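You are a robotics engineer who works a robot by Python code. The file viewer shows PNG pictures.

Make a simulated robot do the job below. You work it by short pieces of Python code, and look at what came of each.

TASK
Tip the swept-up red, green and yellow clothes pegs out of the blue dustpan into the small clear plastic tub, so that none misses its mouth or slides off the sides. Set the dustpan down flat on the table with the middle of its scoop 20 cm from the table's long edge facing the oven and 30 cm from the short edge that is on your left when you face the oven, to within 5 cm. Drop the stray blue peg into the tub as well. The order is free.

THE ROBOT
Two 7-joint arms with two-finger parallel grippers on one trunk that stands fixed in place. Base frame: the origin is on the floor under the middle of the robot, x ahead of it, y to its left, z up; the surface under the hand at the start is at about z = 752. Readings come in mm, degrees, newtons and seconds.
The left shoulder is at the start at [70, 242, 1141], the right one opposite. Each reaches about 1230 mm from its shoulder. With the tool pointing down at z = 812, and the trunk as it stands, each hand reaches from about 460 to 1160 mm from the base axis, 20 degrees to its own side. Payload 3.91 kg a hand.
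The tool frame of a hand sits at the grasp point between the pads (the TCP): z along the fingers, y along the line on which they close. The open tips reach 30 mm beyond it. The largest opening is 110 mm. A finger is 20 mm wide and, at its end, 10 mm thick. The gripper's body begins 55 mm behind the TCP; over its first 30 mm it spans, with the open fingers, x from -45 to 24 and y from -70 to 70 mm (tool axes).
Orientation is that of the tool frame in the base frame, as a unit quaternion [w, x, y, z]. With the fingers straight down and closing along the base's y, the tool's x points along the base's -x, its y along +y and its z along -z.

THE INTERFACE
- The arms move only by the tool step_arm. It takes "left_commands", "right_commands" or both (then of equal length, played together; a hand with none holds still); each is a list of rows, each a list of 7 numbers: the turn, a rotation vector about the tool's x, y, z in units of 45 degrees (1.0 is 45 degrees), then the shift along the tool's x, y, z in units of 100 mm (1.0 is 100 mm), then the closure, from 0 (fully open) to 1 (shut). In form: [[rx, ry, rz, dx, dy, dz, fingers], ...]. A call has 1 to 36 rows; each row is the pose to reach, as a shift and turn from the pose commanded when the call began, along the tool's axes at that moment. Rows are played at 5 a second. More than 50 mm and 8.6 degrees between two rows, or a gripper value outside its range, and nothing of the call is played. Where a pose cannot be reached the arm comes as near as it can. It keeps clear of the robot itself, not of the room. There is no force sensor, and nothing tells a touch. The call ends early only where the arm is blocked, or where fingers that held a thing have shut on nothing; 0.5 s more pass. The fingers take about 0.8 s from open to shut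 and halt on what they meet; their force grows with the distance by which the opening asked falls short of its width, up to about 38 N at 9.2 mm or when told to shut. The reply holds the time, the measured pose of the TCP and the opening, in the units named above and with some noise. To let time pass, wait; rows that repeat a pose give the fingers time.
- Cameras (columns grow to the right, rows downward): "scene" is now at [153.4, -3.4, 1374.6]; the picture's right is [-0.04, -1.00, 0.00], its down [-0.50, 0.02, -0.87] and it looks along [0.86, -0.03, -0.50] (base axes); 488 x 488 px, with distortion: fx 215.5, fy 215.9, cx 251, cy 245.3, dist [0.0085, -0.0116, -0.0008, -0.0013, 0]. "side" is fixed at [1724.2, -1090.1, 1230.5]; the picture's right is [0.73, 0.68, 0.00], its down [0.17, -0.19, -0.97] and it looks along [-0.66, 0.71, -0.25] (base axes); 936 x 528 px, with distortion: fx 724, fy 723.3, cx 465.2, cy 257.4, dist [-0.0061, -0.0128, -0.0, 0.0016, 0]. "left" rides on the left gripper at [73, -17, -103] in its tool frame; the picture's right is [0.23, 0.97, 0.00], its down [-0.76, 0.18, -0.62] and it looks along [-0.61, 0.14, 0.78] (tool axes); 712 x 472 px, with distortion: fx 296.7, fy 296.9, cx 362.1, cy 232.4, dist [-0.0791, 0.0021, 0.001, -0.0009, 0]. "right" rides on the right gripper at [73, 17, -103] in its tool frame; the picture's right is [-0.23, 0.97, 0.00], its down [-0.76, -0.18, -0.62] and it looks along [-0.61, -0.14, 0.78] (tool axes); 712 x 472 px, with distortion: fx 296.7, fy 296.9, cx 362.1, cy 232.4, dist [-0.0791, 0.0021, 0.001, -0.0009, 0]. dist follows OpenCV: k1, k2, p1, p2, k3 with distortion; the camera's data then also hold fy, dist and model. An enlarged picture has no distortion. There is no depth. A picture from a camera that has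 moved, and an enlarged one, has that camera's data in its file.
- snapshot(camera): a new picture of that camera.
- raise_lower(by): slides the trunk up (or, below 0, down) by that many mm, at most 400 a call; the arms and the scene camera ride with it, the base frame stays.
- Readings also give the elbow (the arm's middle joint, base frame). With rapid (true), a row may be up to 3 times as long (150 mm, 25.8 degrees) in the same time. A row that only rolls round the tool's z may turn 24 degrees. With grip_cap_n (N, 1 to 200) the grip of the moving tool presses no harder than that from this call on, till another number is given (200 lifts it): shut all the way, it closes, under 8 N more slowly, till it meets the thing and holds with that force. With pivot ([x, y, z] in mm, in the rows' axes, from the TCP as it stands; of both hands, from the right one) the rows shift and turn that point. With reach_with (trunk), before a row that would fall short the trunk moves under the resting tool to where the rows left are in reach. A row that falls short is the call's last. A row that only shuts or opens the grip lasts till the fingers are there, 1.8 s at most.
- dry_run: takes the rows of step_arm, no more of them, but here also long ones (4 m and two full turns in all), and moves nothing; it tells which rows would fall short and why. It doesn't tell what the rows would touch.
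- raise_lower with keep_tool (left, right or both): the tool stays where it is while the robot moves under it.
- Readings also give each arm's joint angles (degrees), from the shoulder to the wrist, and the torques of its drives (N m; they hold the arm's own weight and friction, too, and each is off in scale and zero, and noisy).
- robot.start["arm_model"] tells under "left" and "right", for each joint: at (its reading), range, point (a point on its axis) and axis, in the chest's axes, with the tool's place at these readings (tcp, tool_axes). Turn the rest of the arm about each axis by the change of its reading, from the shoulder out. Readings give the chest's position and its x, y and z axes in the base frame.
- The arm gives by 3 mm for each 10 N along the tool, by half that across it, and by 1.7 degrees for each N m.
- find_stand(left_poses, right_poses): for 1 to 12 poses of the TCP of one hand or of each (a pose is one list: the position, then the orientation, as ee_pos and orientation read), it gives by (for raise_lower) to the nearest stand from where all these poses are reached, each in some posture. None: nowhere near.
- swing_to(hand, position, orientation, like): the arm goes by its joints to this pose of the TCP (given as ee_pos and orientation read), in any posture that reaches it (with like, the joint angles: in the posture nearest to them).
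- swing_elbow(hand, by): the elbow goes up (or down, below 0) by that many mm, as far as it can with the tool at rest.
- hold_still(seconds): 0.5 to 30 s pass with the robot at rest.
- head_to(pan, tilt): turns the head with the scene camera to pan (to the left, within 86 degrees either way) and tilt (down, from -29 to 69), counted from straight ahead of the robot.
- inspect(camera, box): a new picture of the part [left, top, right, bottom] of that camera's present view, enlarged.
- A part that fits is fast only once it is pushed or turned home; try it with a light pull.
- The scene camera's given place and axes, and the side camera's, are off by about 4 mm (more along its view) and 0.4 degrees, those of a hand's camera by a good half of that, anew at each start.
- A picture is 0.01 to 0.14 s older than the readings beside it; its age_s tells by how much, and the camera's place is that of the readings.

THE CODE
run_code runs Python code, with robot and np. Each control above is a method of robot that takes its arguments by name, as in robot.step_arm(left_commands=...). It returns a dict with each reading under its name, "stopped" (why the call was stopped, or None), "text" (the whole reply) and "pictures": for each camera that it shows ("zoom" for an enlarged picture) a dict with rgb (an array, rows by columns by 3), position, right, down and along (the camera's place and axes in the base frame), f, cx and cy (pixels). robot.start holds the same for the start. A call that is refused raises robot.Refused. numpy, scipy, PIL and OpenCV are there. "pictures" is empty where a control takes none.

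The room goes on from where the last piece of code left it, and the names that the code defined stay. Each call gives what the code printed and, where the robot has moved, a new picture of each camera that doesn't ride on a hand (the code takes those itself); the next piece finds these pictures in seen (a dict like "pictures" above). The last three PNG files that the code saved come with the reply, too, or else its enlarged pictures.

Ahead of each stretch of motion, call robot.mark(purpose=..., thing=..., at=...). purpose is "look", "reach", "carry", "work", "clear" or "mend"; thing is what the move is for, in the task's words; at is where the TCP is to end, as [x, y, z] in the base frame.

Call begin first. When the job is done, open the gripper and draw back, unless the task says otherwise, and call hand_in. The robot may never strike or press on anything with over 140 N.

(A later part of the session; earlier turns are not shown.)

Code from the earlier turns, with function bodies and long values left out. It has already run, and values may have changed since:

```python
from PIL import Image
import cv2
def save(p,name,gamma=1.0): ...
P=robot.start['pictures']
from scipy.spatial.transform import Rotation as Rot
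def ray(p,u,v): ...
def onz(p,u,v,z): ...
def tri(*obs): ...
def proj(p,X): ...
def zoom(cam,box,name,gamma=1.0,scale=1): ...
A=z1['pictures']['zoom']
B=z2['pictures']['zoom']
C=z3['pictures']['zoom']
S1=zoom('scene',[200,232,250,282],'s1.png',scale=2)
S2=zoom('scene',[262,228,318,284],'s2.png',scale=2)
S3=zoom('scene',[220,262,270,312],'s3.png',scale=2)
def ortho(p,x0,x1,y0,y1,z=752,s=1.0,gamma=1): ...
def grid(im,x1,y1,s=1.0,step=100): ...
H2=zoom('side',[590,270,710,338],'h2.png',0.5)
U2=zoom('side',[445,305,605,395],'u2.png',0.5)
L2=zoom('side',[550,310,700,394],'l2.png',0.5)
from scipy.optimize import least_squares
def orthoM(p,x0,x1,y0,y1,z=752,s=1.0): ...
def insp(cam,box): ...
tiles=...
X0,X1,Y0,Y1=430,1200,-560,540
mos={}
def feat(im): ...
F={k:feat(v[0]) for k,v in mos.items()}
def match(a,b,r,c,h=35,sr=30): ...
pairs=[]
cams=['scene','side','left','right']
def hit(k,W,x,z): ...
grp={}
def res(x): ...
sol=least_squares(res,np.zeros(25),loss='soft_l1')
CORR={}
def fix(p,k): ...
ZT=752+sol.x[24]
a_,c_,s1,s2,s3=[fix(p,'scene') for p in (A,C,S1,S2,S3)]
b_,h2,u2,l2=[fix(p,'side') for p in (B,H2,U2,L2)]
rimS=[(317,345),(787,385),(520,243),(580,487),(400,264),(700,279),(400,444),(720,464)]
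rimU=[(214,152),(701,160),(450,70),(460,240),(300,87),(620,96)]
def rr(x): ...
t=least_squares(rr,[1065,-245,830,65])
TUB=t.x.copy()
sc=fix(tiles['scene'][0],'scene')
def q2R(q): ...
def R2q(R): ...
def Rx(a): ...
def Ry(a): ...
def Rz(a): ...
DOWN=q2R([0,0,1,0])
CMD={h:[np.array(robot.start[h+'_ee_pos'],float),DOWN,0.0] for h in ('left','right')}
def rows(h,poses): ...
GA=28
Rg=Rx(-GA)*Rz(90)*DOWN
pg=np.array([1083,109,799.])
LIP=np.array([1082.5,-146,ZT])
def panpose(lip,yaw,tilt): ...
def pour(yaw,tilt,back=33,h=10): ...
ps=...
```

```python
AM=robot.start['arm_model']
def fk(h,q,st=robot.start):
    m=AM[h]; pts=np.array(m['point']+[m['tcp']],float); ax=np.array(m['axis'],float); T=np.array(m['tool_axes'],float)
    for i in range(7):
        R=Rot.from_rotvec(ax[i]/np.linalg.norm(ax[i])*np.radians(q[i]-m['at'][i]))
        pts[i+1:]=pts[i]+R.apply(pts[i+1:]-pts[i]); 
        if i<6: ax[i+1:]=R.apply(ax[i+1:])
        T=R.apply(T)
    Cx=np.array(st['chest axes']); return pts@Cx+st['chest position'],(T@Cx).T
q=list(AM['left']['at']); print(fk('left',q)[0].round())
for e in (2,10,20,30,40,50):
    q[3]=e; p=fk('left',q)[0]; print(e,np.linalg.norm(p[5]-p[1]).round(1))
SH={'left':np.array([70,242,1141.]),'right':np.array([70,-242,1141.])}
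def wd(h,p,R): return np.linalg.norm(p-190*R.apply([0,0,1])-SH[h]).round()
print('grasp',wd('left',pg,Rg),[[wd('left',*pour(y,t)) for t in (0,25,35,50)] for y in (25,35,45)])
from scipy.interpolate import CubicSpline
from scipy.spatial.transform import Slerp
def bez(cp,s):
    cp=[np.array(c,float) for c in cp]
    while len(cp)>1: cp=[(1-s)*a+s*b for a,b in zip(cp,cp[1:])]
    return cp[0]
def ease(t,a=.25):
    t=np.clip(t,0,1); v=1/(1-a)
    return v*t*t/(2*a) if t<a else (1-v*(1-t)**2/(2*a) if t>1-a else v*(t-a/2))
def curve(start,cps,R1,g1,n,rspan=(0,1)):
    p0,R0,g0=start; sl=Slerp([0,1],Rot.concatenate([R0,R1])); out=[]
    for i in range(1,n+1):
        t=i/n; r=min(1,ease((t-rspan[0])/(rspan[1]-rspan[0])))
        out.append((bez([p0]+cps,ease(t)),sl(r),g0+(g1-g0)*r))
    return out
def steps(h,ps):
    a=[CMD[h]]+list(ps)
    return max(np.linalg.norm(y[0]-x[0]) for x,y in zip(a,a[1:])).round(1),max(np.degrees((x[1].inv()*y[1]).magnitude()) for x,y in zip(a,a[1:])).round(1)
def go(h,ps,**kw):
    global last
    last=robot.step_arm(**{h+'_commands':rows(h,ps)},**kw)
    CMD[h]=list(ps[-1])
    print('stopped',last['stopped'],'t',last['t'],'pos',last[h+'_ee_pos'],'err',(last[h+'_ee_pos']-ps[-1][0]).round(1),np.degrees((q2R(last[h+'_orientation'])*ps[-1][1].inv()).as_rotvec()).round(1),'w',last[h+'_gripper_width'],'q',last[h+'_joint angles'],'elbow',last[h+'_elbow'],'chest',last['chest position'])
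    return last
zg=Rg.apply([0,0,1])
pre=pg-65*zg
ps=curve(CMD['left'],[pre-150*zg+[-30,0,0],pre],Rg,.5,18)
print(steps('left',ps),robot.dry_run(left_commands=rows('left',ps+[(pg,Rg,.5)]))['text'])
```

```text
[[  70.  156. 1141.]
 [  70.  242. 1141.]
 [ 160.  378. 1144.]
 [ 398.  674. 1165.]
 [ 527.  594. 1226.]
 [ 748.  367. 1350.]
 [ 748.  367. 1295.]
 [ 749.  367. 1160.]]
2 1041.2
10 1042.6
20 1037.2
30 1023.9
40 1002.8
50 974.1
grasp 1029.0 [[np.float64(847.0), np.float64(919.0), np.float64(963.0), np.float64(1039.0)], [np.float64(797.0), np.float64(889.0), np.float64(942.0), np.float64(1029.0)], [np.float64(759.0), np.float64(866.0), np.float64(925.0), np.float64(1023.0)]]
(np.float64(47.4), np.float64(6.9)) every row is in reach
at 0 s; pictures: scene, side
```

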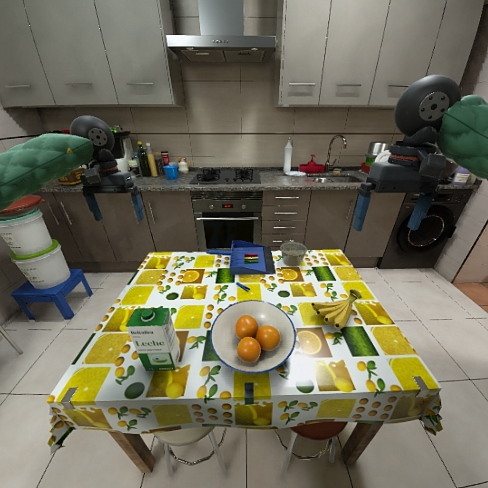

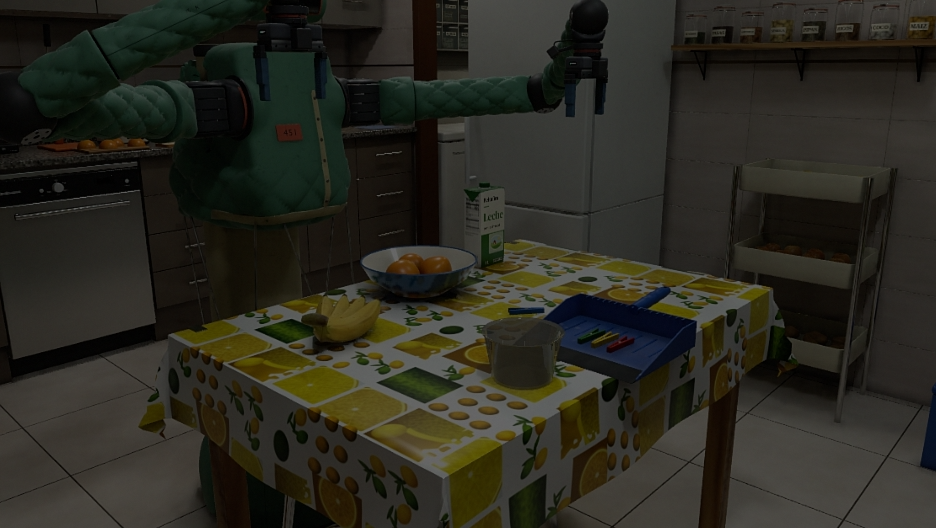

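```python
cap=tri((fix(P['scene'],'scene'),147,313),(fix(P['side'],'side'),472,177));print('carton cap',cap)
assert cap[0][2]<975
robot.mark(purpose='reach',thing='blue dustpan',at=pg.tolist())
go('left',ps)
LP=robot.snapshot(camera='left')['pictures']['left'];save(LP,'l1.png')
V=zoom('side',[520,160,800,400],'v.png',0.5)
```

```text
carton cap (array([528.2, 232.8, 973.2]), [4.9, 4.9])
stopped None t 4.0 pos [1082.5, 137.5, 856.6] err [-0.5 -2.   0.2] [0.  0.2 0.1] w 55.0 q [80.7, 17.1, -79.5, 37.8, -74.9, 78.2, -73.2] elbow [591.3, 366.4, 1064.2] chest [11.9, -2.1, 1139.2]
at 4 s; pictures: scene, side, l1.png, v.png
```

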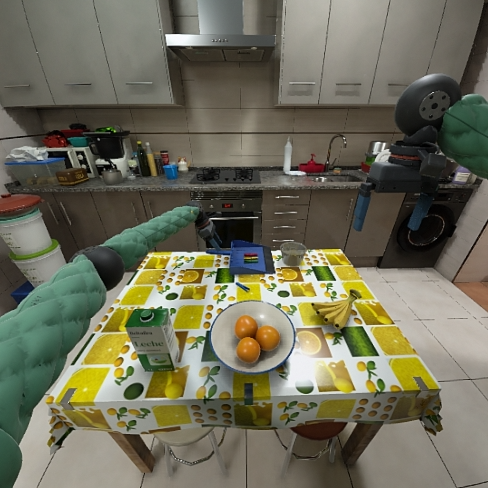

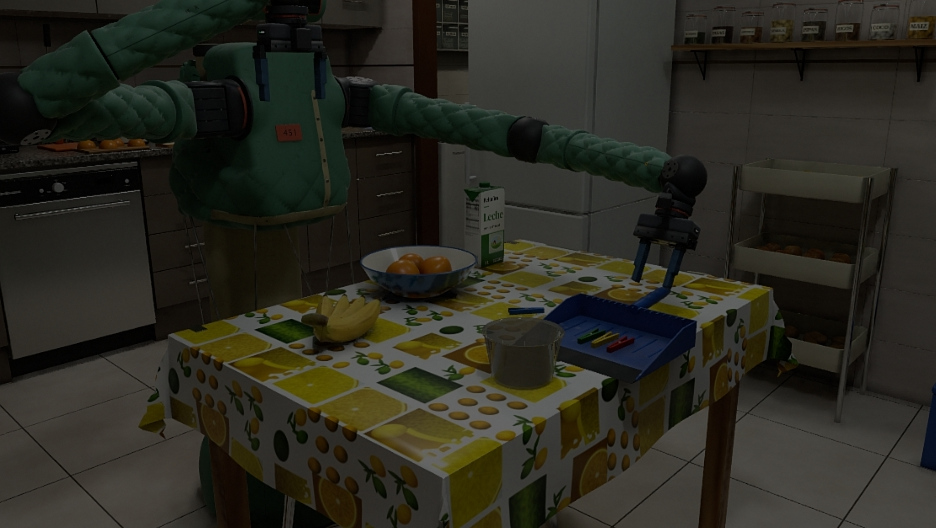

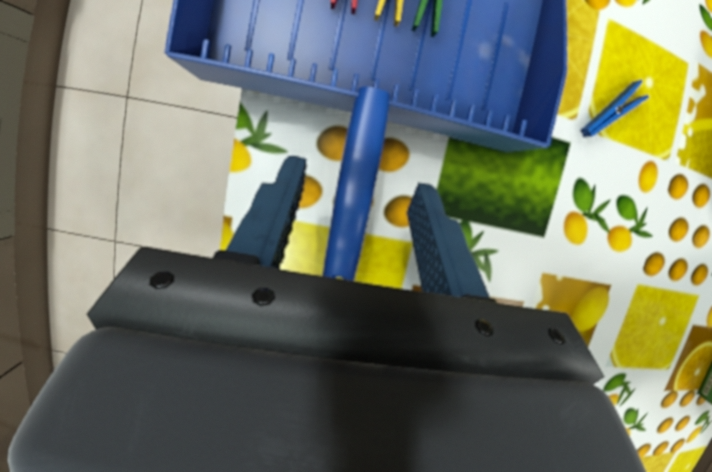

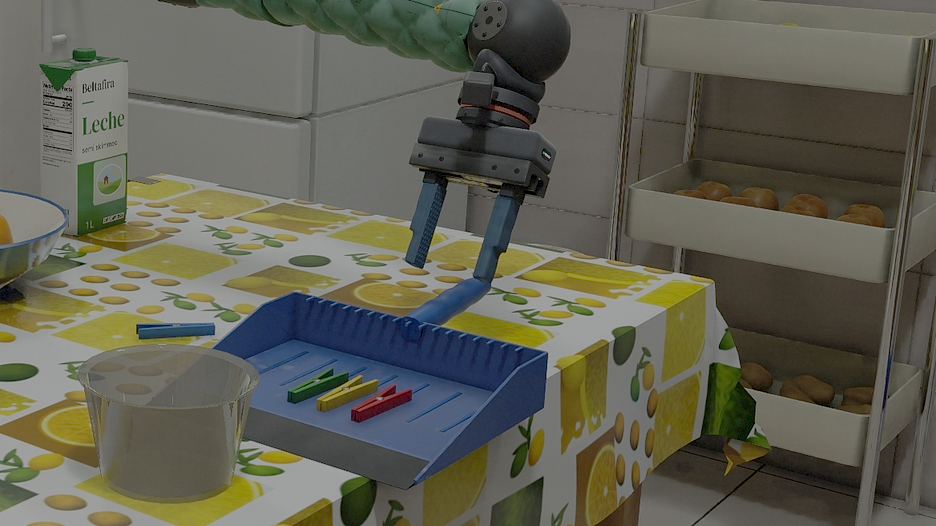

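```python
lp=fix(LP,'left')
print(onz(lp,167,54,798),onz(lp,549,145,798),onz(lp,374,88,801.6))
print(onz(lp,343,160,797),onz(lp,378,167,797),onz(lp,329,240,802),onz(lp,362,246,802))
print(proj(lp,[[871.6,12,760.5]]))
LZ=zoom('left',[560,60,680,150],'lz.png')
```

```text
[1203.50384474   72.85372411  798.        ] [959.87717292  71.81998167 798.        ] [1083.70151186   67.86497634  801.6       ]
[1093.16245347  112.1466871   797.        ] [1071.0808213   111.80611268  797.        ] [1092.51787438  161.79414965  802.        ] [1071.45301748  161.88286263  802.        ]
[[619.62903003 105.96892882]]
at 4 s; pictures: lz.png
```

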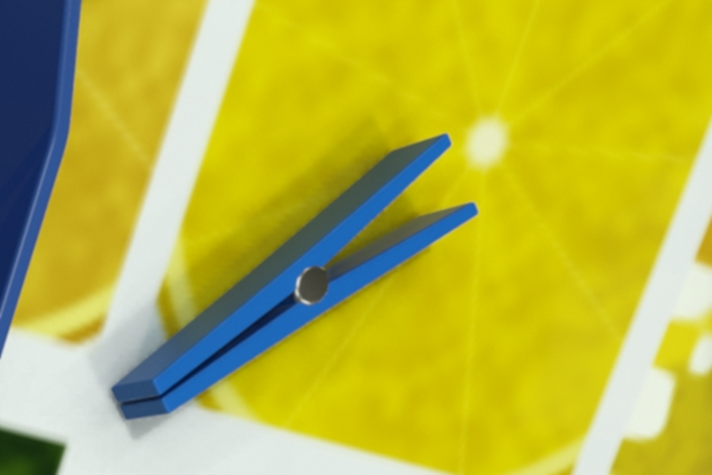

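```python
lz=fix(LZ,'left')
print([onz(lz,u,v,760.5).round(1) for u,v in [(311,285),(162,398),(449,139),(476,208)]])
pg=np.array([1082.5,110,799.])
ps=curve(CMD['left'],[pg],Rg,.6,6)+[(pg,Rg,1.0)]
go('left',ps)
LP2=robot.snapshot(camera='left')['pictures']['left'];save(LP2,'l1.png')
V=zoom('side',[560,220,760,390],'v.png',0.5)
GR=last
```

```text
[array([870.6,  15.2, 760.5]), array([894.2,  42.2, 760.5]), array([852.2, -16.4, 760.5]), array([841. ,  -6.3, 760.5])]
stopped None t 6.2 pos [1083.8, 107.9, 798.9] err [ 1.3 -2.1 -0.1] [ 0.3  0.1 -0.1] w 21.6 q [78.0, 13.6, -79.9, 33.9, -75.5, 75.3, -75.3] elbow [594.8, 335.8, 1034.7] chest [12.0, -2.5, 1141.2]
at 6 s; pictures: scene, side, l1.png, v.png
```

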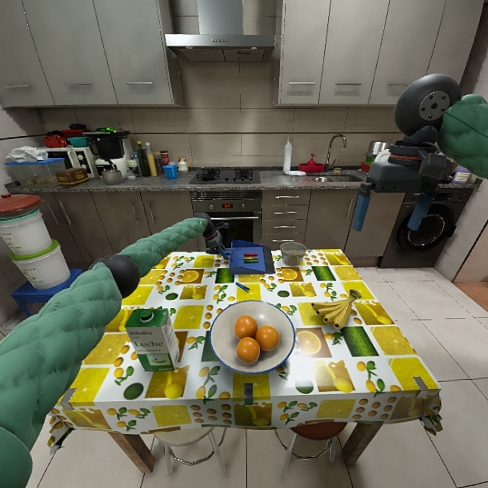

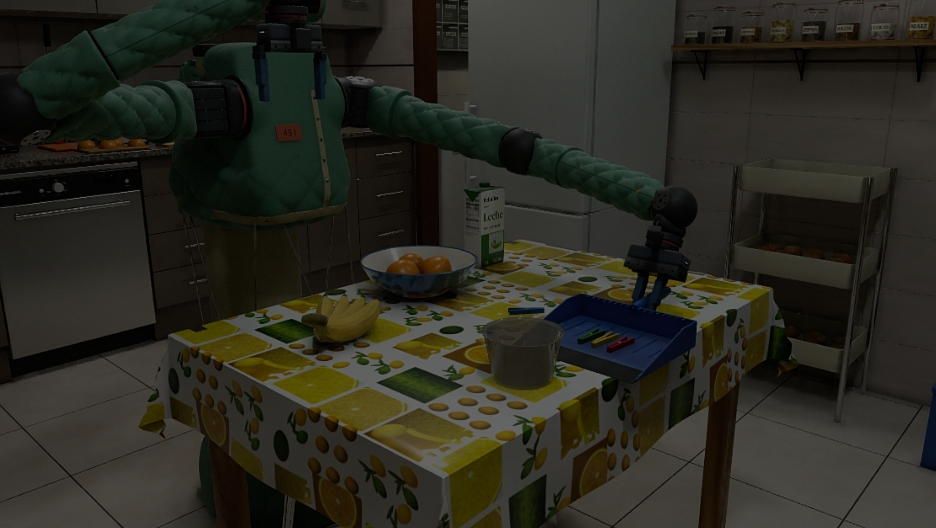

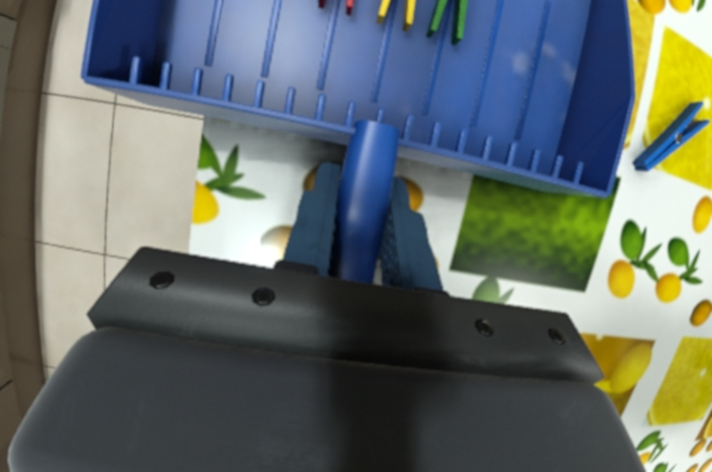

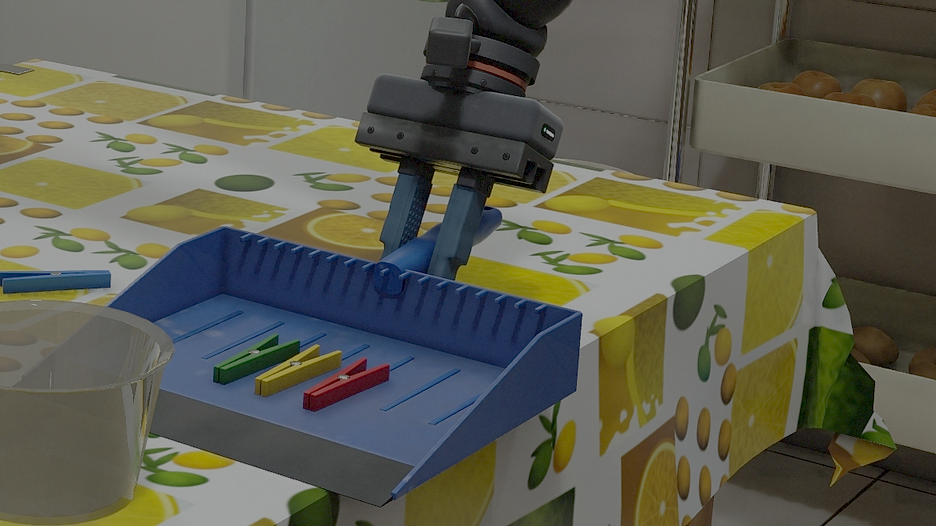

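```python
YAW=35
robot.mark(purpose='carry',thing='blue dustpan',at=pour(YAW,8,33,16)[0].tolist())
ps=curve(CMD['left'],[pg+[-6,2,40]],Rg,1,5)
go('left',ps)
LP3=robot.snapshot(camera='left')['pictures']['left'];save(LP3,'l1.png')
V3=zoom('side',[540,200,740,390],'v.png',0.5)
W3=zoom('scene',[215,215,305,305],'w.png',1,2)
```

```text
stopped stopped in row 5 (left hand): the held thing left the tool; the commanded pose is now the measured one t 8.1 pos [1076.2, 112.6, 840.0] err [-0.3  0.6  1. ] [-0.1  0.2 -0.2] w 0.0 q [79.6, 16.3, -79.7, 39.3, -75.4, 76.6, -71.7] elbow [589.2, 357.2, 1054.5] chest [12.0, -2.0, 1141.2]
at 8 s; pictures: scene, side, l1.png, v.png, w.png
```

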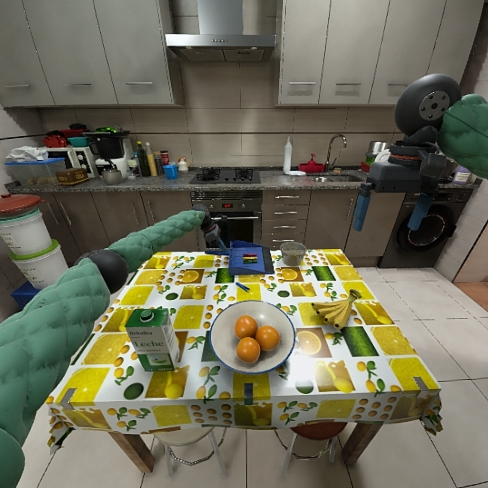

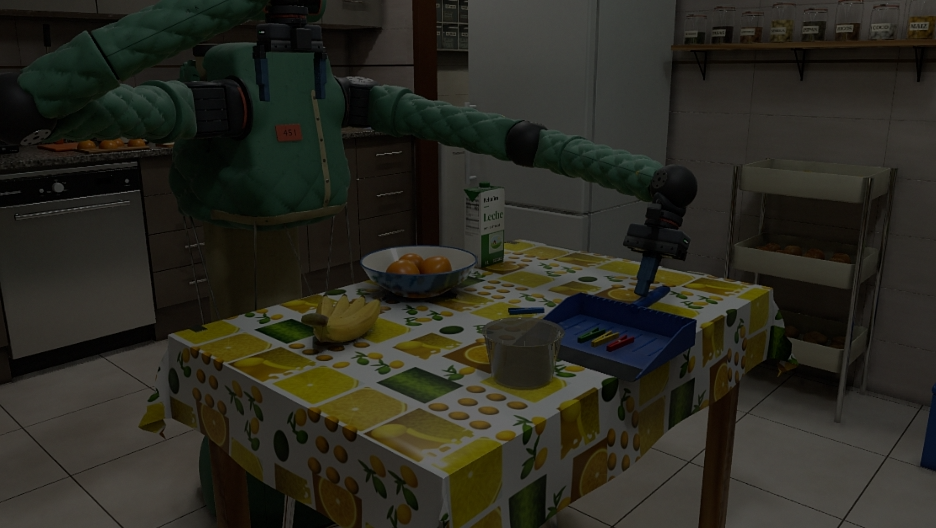

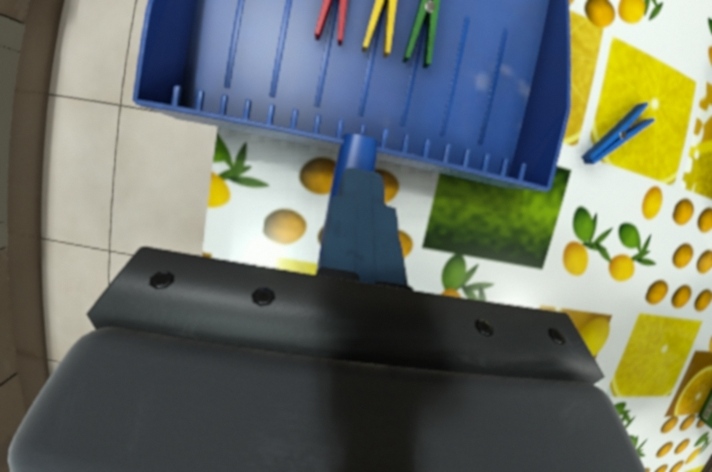

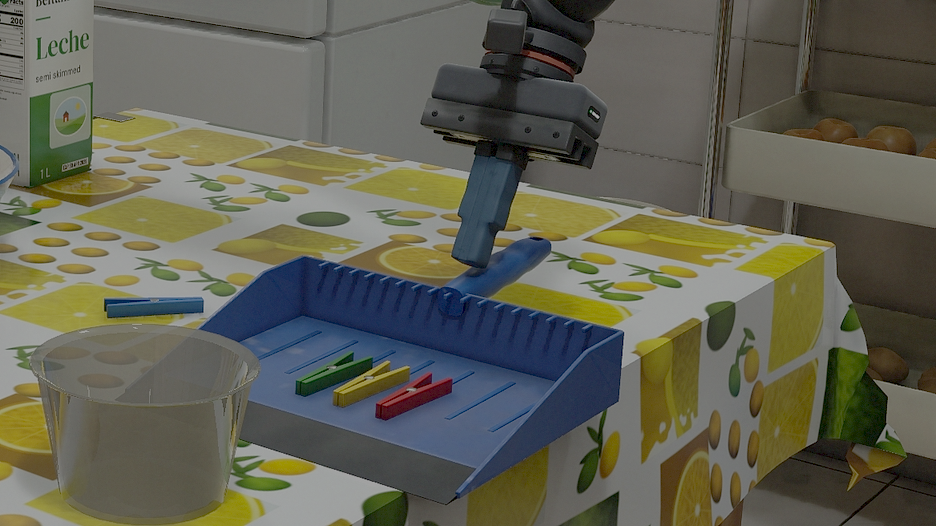

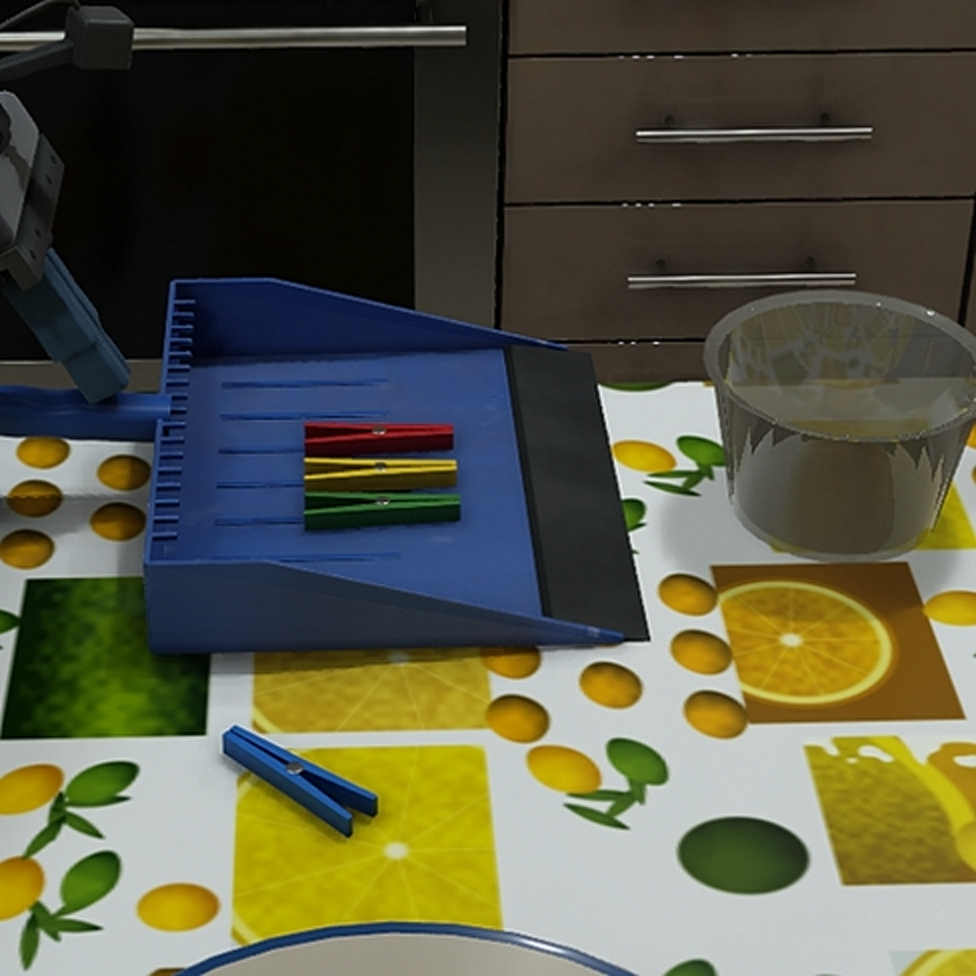

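```python
print(GR['text']);print(last['text'])
CMD['left']=[np.array(last['left_ee_pos']),q2R(last['left_orientation']),1.0]
w3=fix(W3,'scene');v3=fix(V3,'side');lp3=fix(LP3,'left');lp2=fix(LP2,'left')
print('far',tri((w3,172,281),(v3,622,331)),'near',tri((w3,145,562),(v3,304,256)),'lip',tri((w3,591,353),(v3,446,505)))
print('pegs',tri((w3,379,431),(v3,411,391)),tri((w3,381,466),(v3,369,377)),tri((w3,382,502),(v3,332,367)))
print('hand now',onz(lp3,135,101,798),onz(lp3,549,189,798))
print('hand at grip',onz(lp2,83,78,798),onz(lp2,610,195,798))
Z1=zoom('side',[610,240,690,320],'a.png',0.5)
Z2=zoom('scene',[195,215,245,265],'b.png',.8,2)
Z3=zoom('left',[260,100,460,300],'c.png',.8)
```

```text
t: 6.2
left_ee_pos: [1083.8, 107.9, 798.9]
left_orientation: [-0.17, -0.686, 0.687, -0.169]
left_gripper_width: 21.6
left_joint angles: [78.0, 13.6, -79.9, 33.9, -75.5, 75.3, -75.3]
left_joint torques: [62.54, 2.91, 9.37, 2.26, 0.13, -0.3, -0.04]
left_elbow: [594.8, 335.8, 1034.7]
right_ee_pos: [566.4, -302.0, 1206.1]
right_orientation: [-0.001, 0.0, 1.0, 0.0]
right_gripper_width: 110.1
right_joint angles: [93.5, 61.2, -60.4, 124.5, 110.8, -115.2, 68.4]
right_joint torques: [36.05, -4.82, 14.88, -8.58, 0.23, -0.02, 0.05]
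right_elbow: [356.2, -700.1, 1175.8]
left joints allow a turn about the tool's z of: [90.0, -250.0]
trunk travel left (down, up): [-586.0, 354.0]
chest position: [12.0, -2.5, 1141.2]
chest axes: [[0.9999, -0.0001, -0.0106], [0.0001, 1.0, 0.0024], [0.0106, -0.0024, 0.9999]]
head pan, tilt: [-2.2, 29.6]
t: 8.1
left_ee_pos: [1076.2, 112.6, 840.0]
left_orientation: [-0.173, -0.685, 0.687, -0.17]
left_gripper_width: 0.0
left_joint angles: [79.6, 16.3, -79.7, 39.3, -75.4, 76.6, -71.7]
left_joint torques: [63.48, 0.29, 11.62, 1.47, 0.47, -0.51, 0.01]
left_elbow: [589.2, 357.2, 1054.5]
right_ee_pos: [566.3, -301.5, 1206.3]
right_orientation: [-0.001, 0.0, 1.0, 0.0]
right_gripper_width: 110.1
right_joint angles: [93.5, 61.2, -60.4, 124.5, 110.9, -115.2, 68.4]
right_joint torques: [35.82, -3.55, 14.64, -8.48, 0.06, 0.13, -0.01]
right_elbow: [356.2, -700.1, 1175.8]
left joints allow a turn about the tool's z of: [90.0, -250.0]
trunk travel left (down, up): [-586.0, 354.0]
chest position: [12.0, -2.0, 1141.2]
chest axes: [[0.9999, 0.0, -0.0106], [0.0, 1.0, 0.0021], [0.0106, -0.0021, 0.9999]]
head pan, tilt: [-2.2, 29.6]
stopped in row 5 (left hand): the held thing left the tool; the commanded pose is now the measured one
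far (array([1200.6,   74.8,  797.7]), [0.0, 0.0]) near (array([958.9,  74. , 797.6]), [0.2, 0.2]) lip (array([1201.7, -141. ,  750.1]), [0.4, 0.4])
pegs (array([1110.3,  -28.1,  763. ]), [0.0, 0.0]) (array([1078.7,  -28. ,  764.1]), [0.4, 0.4]) (array([1050.1,  -27.5,  763.5]), [0.6, 0.6])
hand now [1200.80348671   78.63357795  798.        ] [957.91561782  77.8481384  798.        ]
hand at grip [1206.18124354   72.49900455  798.        ] [963.06183034  73.32546131 798.        ]
at 8 s; pictures: a.png, b.png, c.png
```

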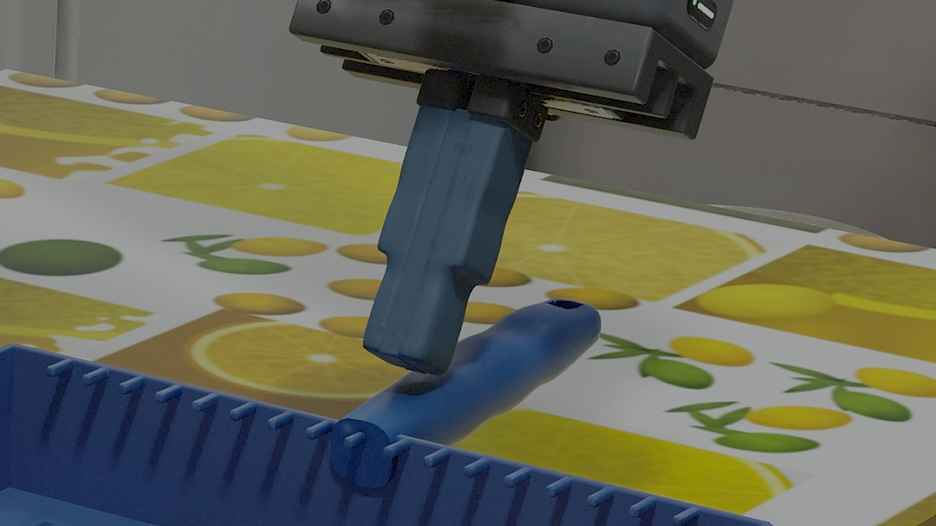

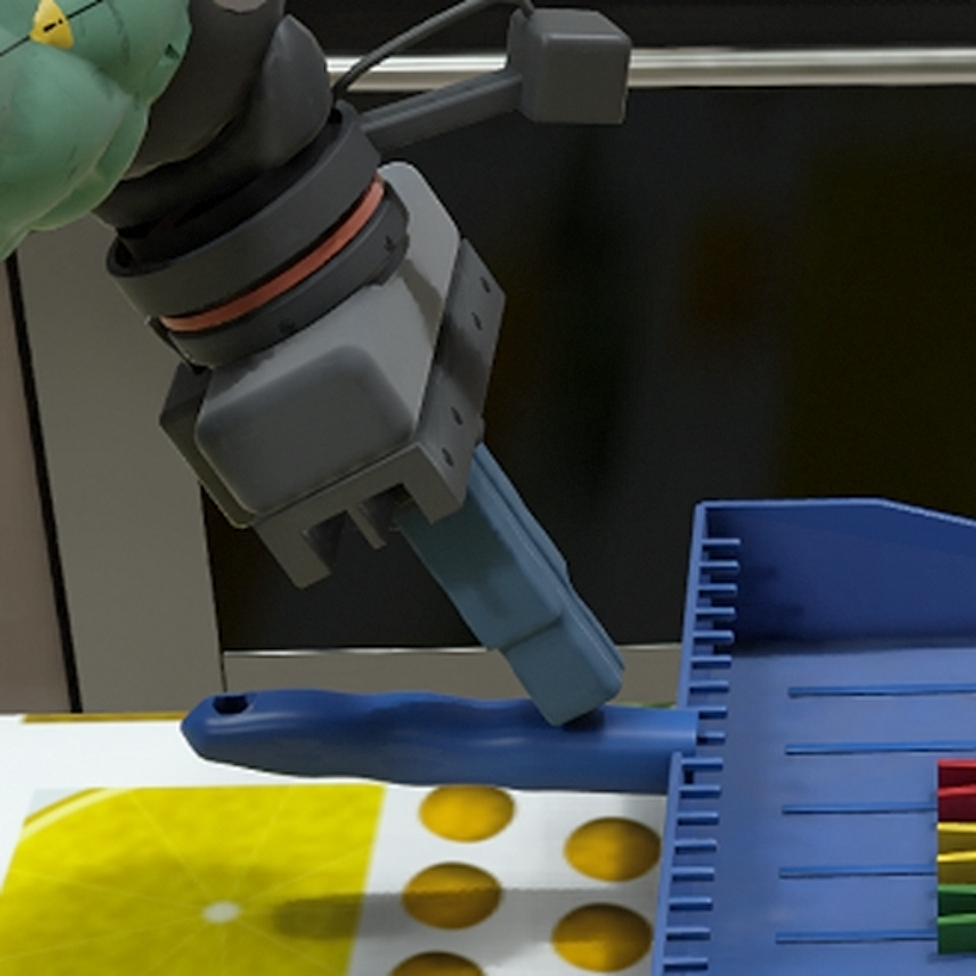

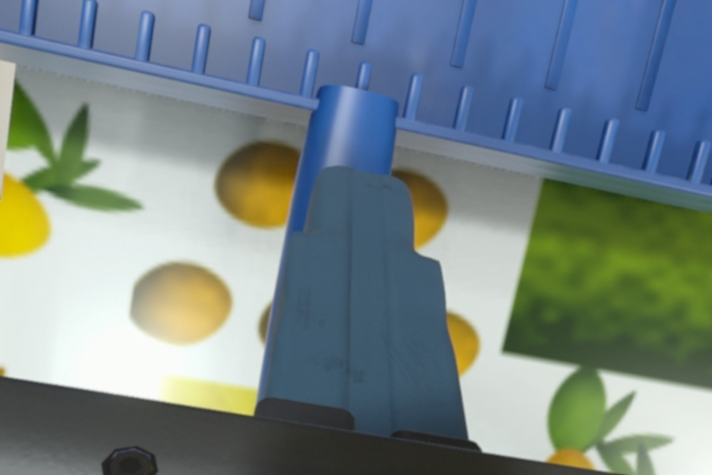

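```python
LIP=np.array([1080.2,-141.2,ZT])
pg=np.array([1079.5,110,791.])
robot.mark(purpose='mend',thing='blue dustpan',at=pg.tolist())
p0,R0,_=CMD['left']
st=(p0,R0,.55)
ps=[st]+curve(st,[pg],Rg,.6,5)+[(pg,Rg,1.0)]*2
go('left',ps,grip_cap_n=200)
GR=last
LP2=robot.snapshot(camera='left')['pictures']['left'];save(LP2,'l0.png')
assert 15<last['left_gripper_width']<26
robot.mark(purpose='carry',thing='blue dustpan',at=pour(YAW,8,33,16)[0].tolist())
go('left',curve(CMD['left'],[pg+[-1,0,13]],Rg,1,4))
LP3=robot.snapshot(camera='left')['pictures']['left'];save(LP3,'l1.png')
V3=zoom('side',[540,200,740,390],'v.png',0.5)
```

```text
stopped None t 10.8 pos [1079.1, 108.6, 790.2] err [-0.4 -1.4 -0.8] [ 0.1 -0.   0.3] w 21.9 q [77.3, 14.2, -79.8, 35.1, -75.8, 74.5, -74.6] elbow [591.6, 340.6, 1030.3] chest [11.9, -2.2, 1141.2]
stopped None t 11.9 pos [1077.8, 109.8, 803.8] err [-0.7 -0.2 -0.2] [0.3 0.2 0.2] w 21.9 q [78.0, 14.9, -79.9, 36.6, -75.9, 75.1, -73.4] elbow [593.8, 345.6, 1039.7] chest [12.4, -2.2, 1141.2]
at 12 s; pictures: scene, side, l0.png, l1.png, v.png
```

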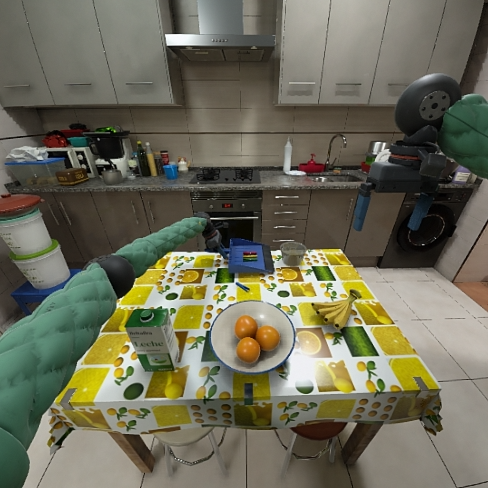

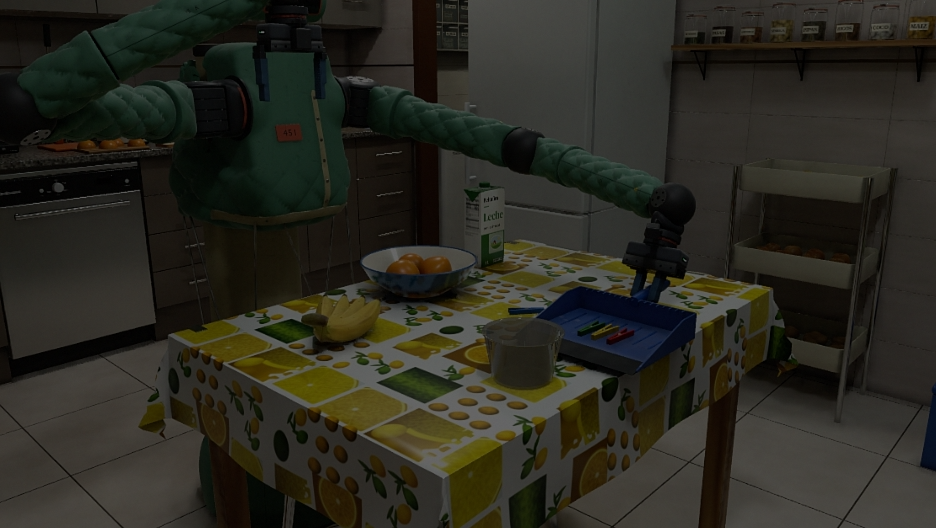

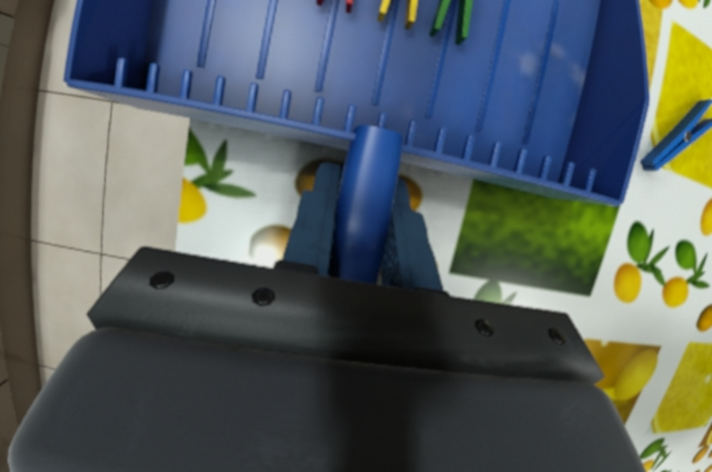

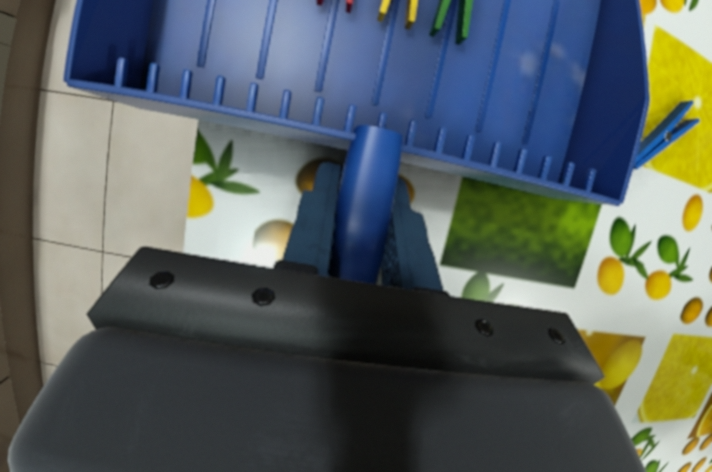

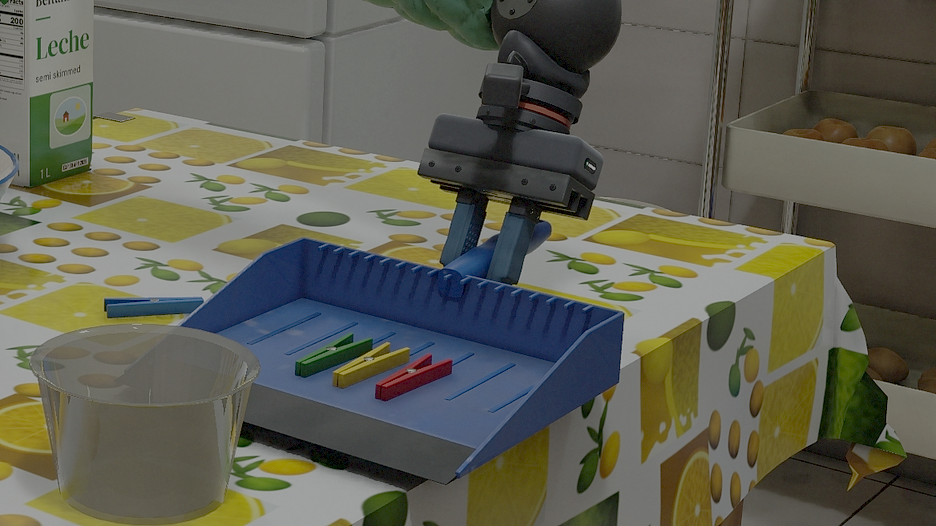

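```python
def pour2(yaw,tilt,back,h,lat):
    R=Rz(yaw)
    return panpose(np.r_[TUB[:2],TUB[2]+h]+R.apply([lat,back,0]),yaw,tilt)
lip0=LIP+(CMD['left'][0]-pg)
s0=np.array([0,0,lip0[1]-TUB[1],lip0[2]-TUB[2],lip0[0]-TUB[0]]);print(s0)
s1=np.array([YAW,6,33,14,0.])
def win(t,a,b): return min(1,ease((t-a)/(b-a),.35))
N=18; ps=[]
for i in range(1,N+1):
    t=i/N; w=np.array([win(t,0,.8),win(t,.7,1),win(t,.6,1),win(t,0,.66),win(t,0,.6)])
    s=s0+(s1-s0)*w; ps.append((*pour2(*s),1.0)); print(s.round(),ps[-1][0].round())
print(steps('left',ps))
r=robot.dry_run(left_commands=rows('left',ps+[(*pour2(YAW,t,33,10,0),1) for t in (15,25,35,45,50)]));print(r['text'])
go('left',ps)
ST=s1.copy()
LP4=robot.snapshot(camera='left')['pictures']['left'];save(LP4,'l1.png')
V4=zoom('side',[420,210,640,400],'v.png',0.5)
W4=zoom('scene',[220,210,320,310],'w.png',.8,2)
```

```text
[  0.           0.          98.92828317 -65.2597252   19.63835178]
[  0.   0.  99. -64.  19.] [1076.  110.  805.]
[  1.   0.  99. -60.  18.] [1068.  110.  809.]
[  3.   0.  99. -54.  16.] [1055.  110.  815.]
[  6.   0.  99. -46.  14.] [1036.  109.  824.]
[  9.   0.  99. -35.  11.] [1013.  107.  834.]
[ 13.   0.  99. -25.   8.] [988. 103. 844.]
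[ 17.   0.  99. -15.   5.] [963.  96. 855.]
[20.  0. 99. -5.  3.] [939.  89. 865.]
[24.  0. 99.  4.  1.] [916.  79. 873.]
[28.  0. 99. 10.  0.] [896.  69. 879.]
[31.  0. 99. 13.  0.] [880.  60. 882.]
[33.  0. 95. 14.  0.] [871.  50. 883.]
[34.  0. 85. 14.  0.] [869.  38. 884.]
[35.  1. 72. 14.  0.] [874.  24. 887.]
[35.  2. 58. 14.  0.] [883.  11. 894.]
[35.  4. 44. 14.  0.] [892.  -2. 902.]
[35.  6. 36. 14.  0.] [897. -10. 907.]
[35.  6. 33. 14.  0.] [899. -12. 909.]
(np.float64(27.6), np.float64(3.7))
every row is in reach
stopped None t 16.4 pos [898.9, -12.7, 908.9] err [-0.3 -0.4 -0.4] [-0.1 -0.2  0.2] w 21.9 q [85.1, 27.8, -87.9, 87.8, -96.9, 67.2, 5.5] elbow [564.5, 463.3, 1099.6] chest [12.3, -2.8, 1141.1]
at 16 s; pictures: scene, side, l1.png, v.png, w.png
```

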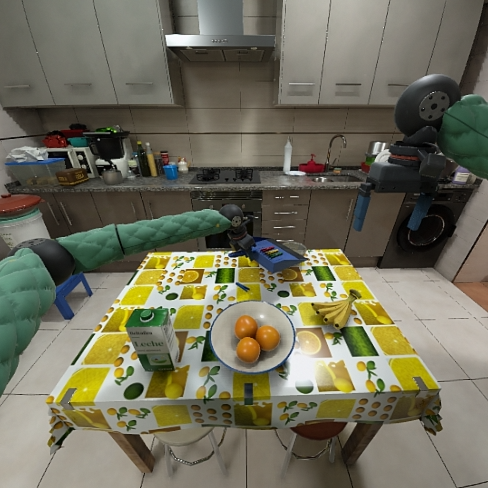

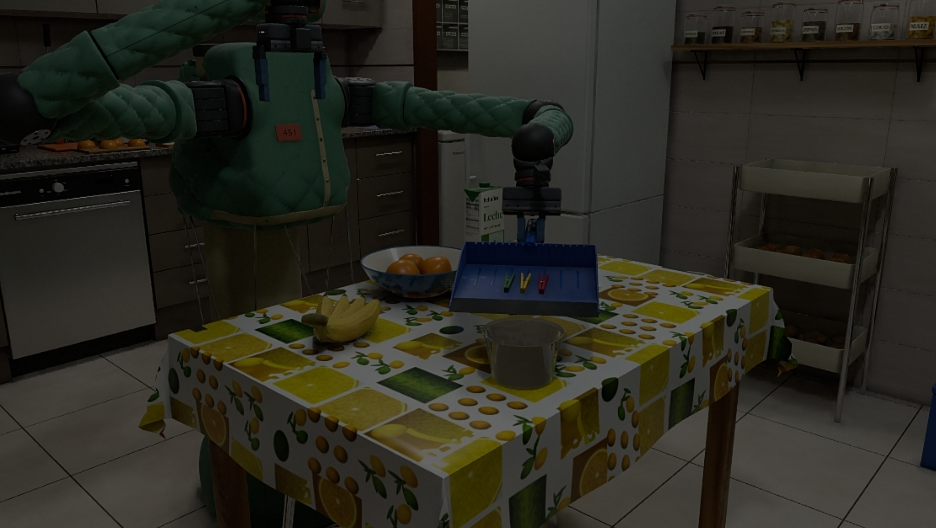

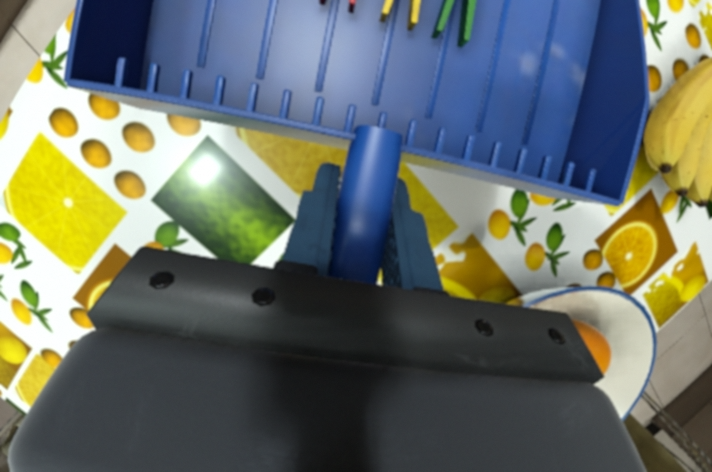

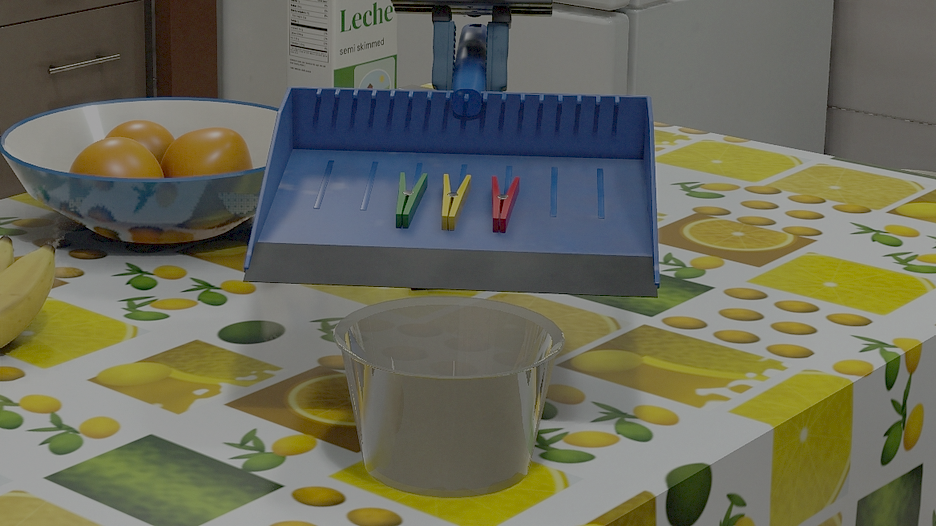

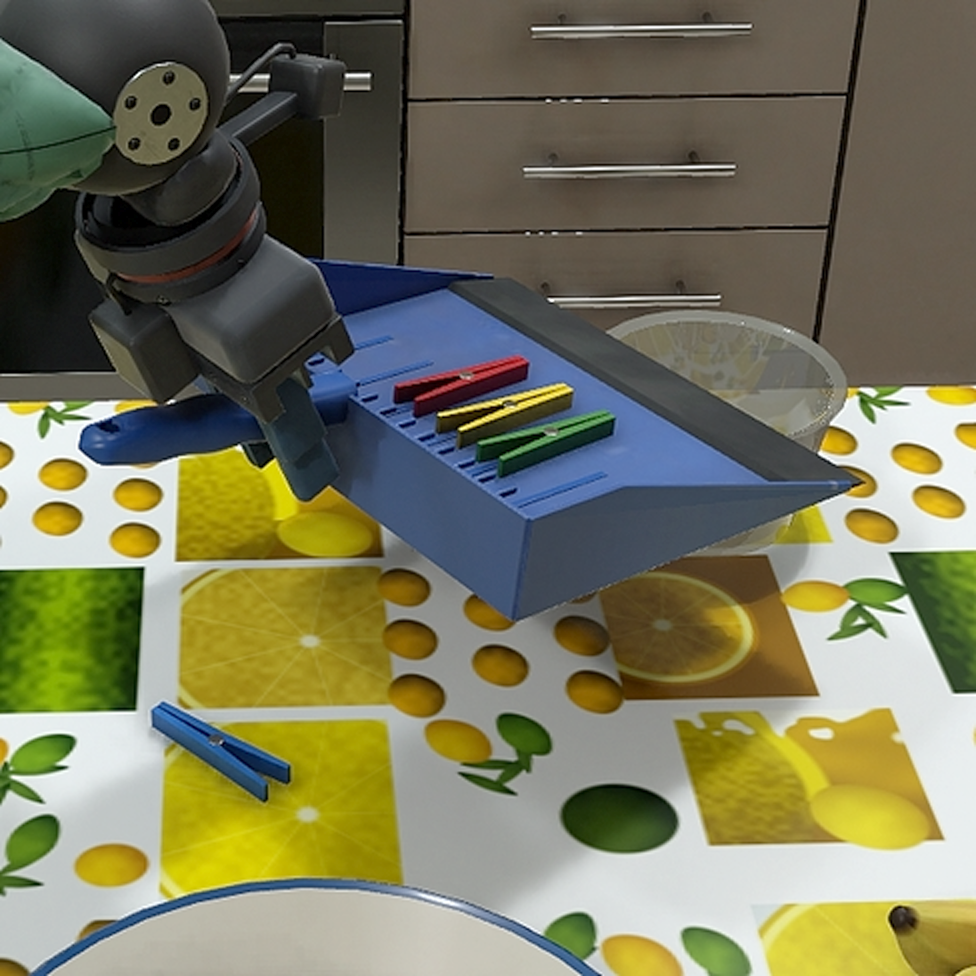

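```python
w4=fix(W4,'scene');v4=fix(V4,'side')
def rel(X): return Rz(-YAW).apply(X-TUB[:3]).round(1)
for n,a,b in [('lip far',(510,279),(658,297)),('lip near',(864,482),(243,280)),('back near',(527,518),(291,88)),('red',(467,376),(503,196)),('yel',(509,403),(453,194)),('green',(550,431),(408,193))]:
    X,e=tri((w4,*a),(v4,*b));print(n,X,e,rel(X))
th=np.linspace(0,2*np.pi,60)
ring=np.stack([TUB[0]+TUB[3]*np.cos(th),TUB[1]+TUB[3]*np.sin(th),0*th+TUB[2]],1)
for p in (w4,v4):
    uv=proj(p,ring);print(uv.min(0),uv.max(0))
```

```text
lip far [1137.7 -144.5  843.7] [1.1, 1.1] [118.9  33.5  15.1]
lip near [ 938.8 -282.2  844.2] [0.2, 0.2] [-123.1   34.8   15.6]
back near [ 820.2 -111.3  912. ] [0.2, 0.2] [-122.2  242.8   83.4]
red [ 997.9 -107.   868.7] [0.8, 0.8] [ 25.8 144.4  40.1]
yel [ 971.8 -124.1  869.1] [0.2, 0.2] [ -5.3 145.4  40.5]
green [ 948.1 -139.9  868.7] [0.0, 0.0] [-33.8 146.   40.1]
[582.92011944 310.29847508] [848.3024051  446.10549167]
[330.90933545 295.89776213] [562.89088696 377.1827637 ]
at 16 s; pictures: none, as the robot has not moved
```

```python
robot.mark(purpose='work',thing='blue dustpan',at=pour2(YAW,26,30,7,4)[0].tolist())
tl=[7,8.8,10.8,12.7,14.2,15.3]+list(np.linspace(16.1,26,14))
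ps=[]
for i,t in enumerate(tl):
    w=win(i+1,0,6); ps.append((*pour2(YAW,t,33-3*w,14-7*w,4*w),1.0))
go('left',ps)
V5=zoom('side',[420,210,640,400],'v.png',0.5)
W5=zoom('scene',[235,195,325,285],'w.png',.8,2)
```

```text
stopped None t 20.8 pos [926.1, -43.8, 980.5] err [ 0.3 -0.5 -1.8] [-0.1 -0.2  0.2] w 21.9 q [92.9, 16.3, -90.2, 72.2, -88.1, 88.8, 1.0] elbow [598.8, 358.1, 1165.4] chest [12.2, -4.0, 1139.9]
at 21 s; pictures: scene, side, v.png, w.png
```

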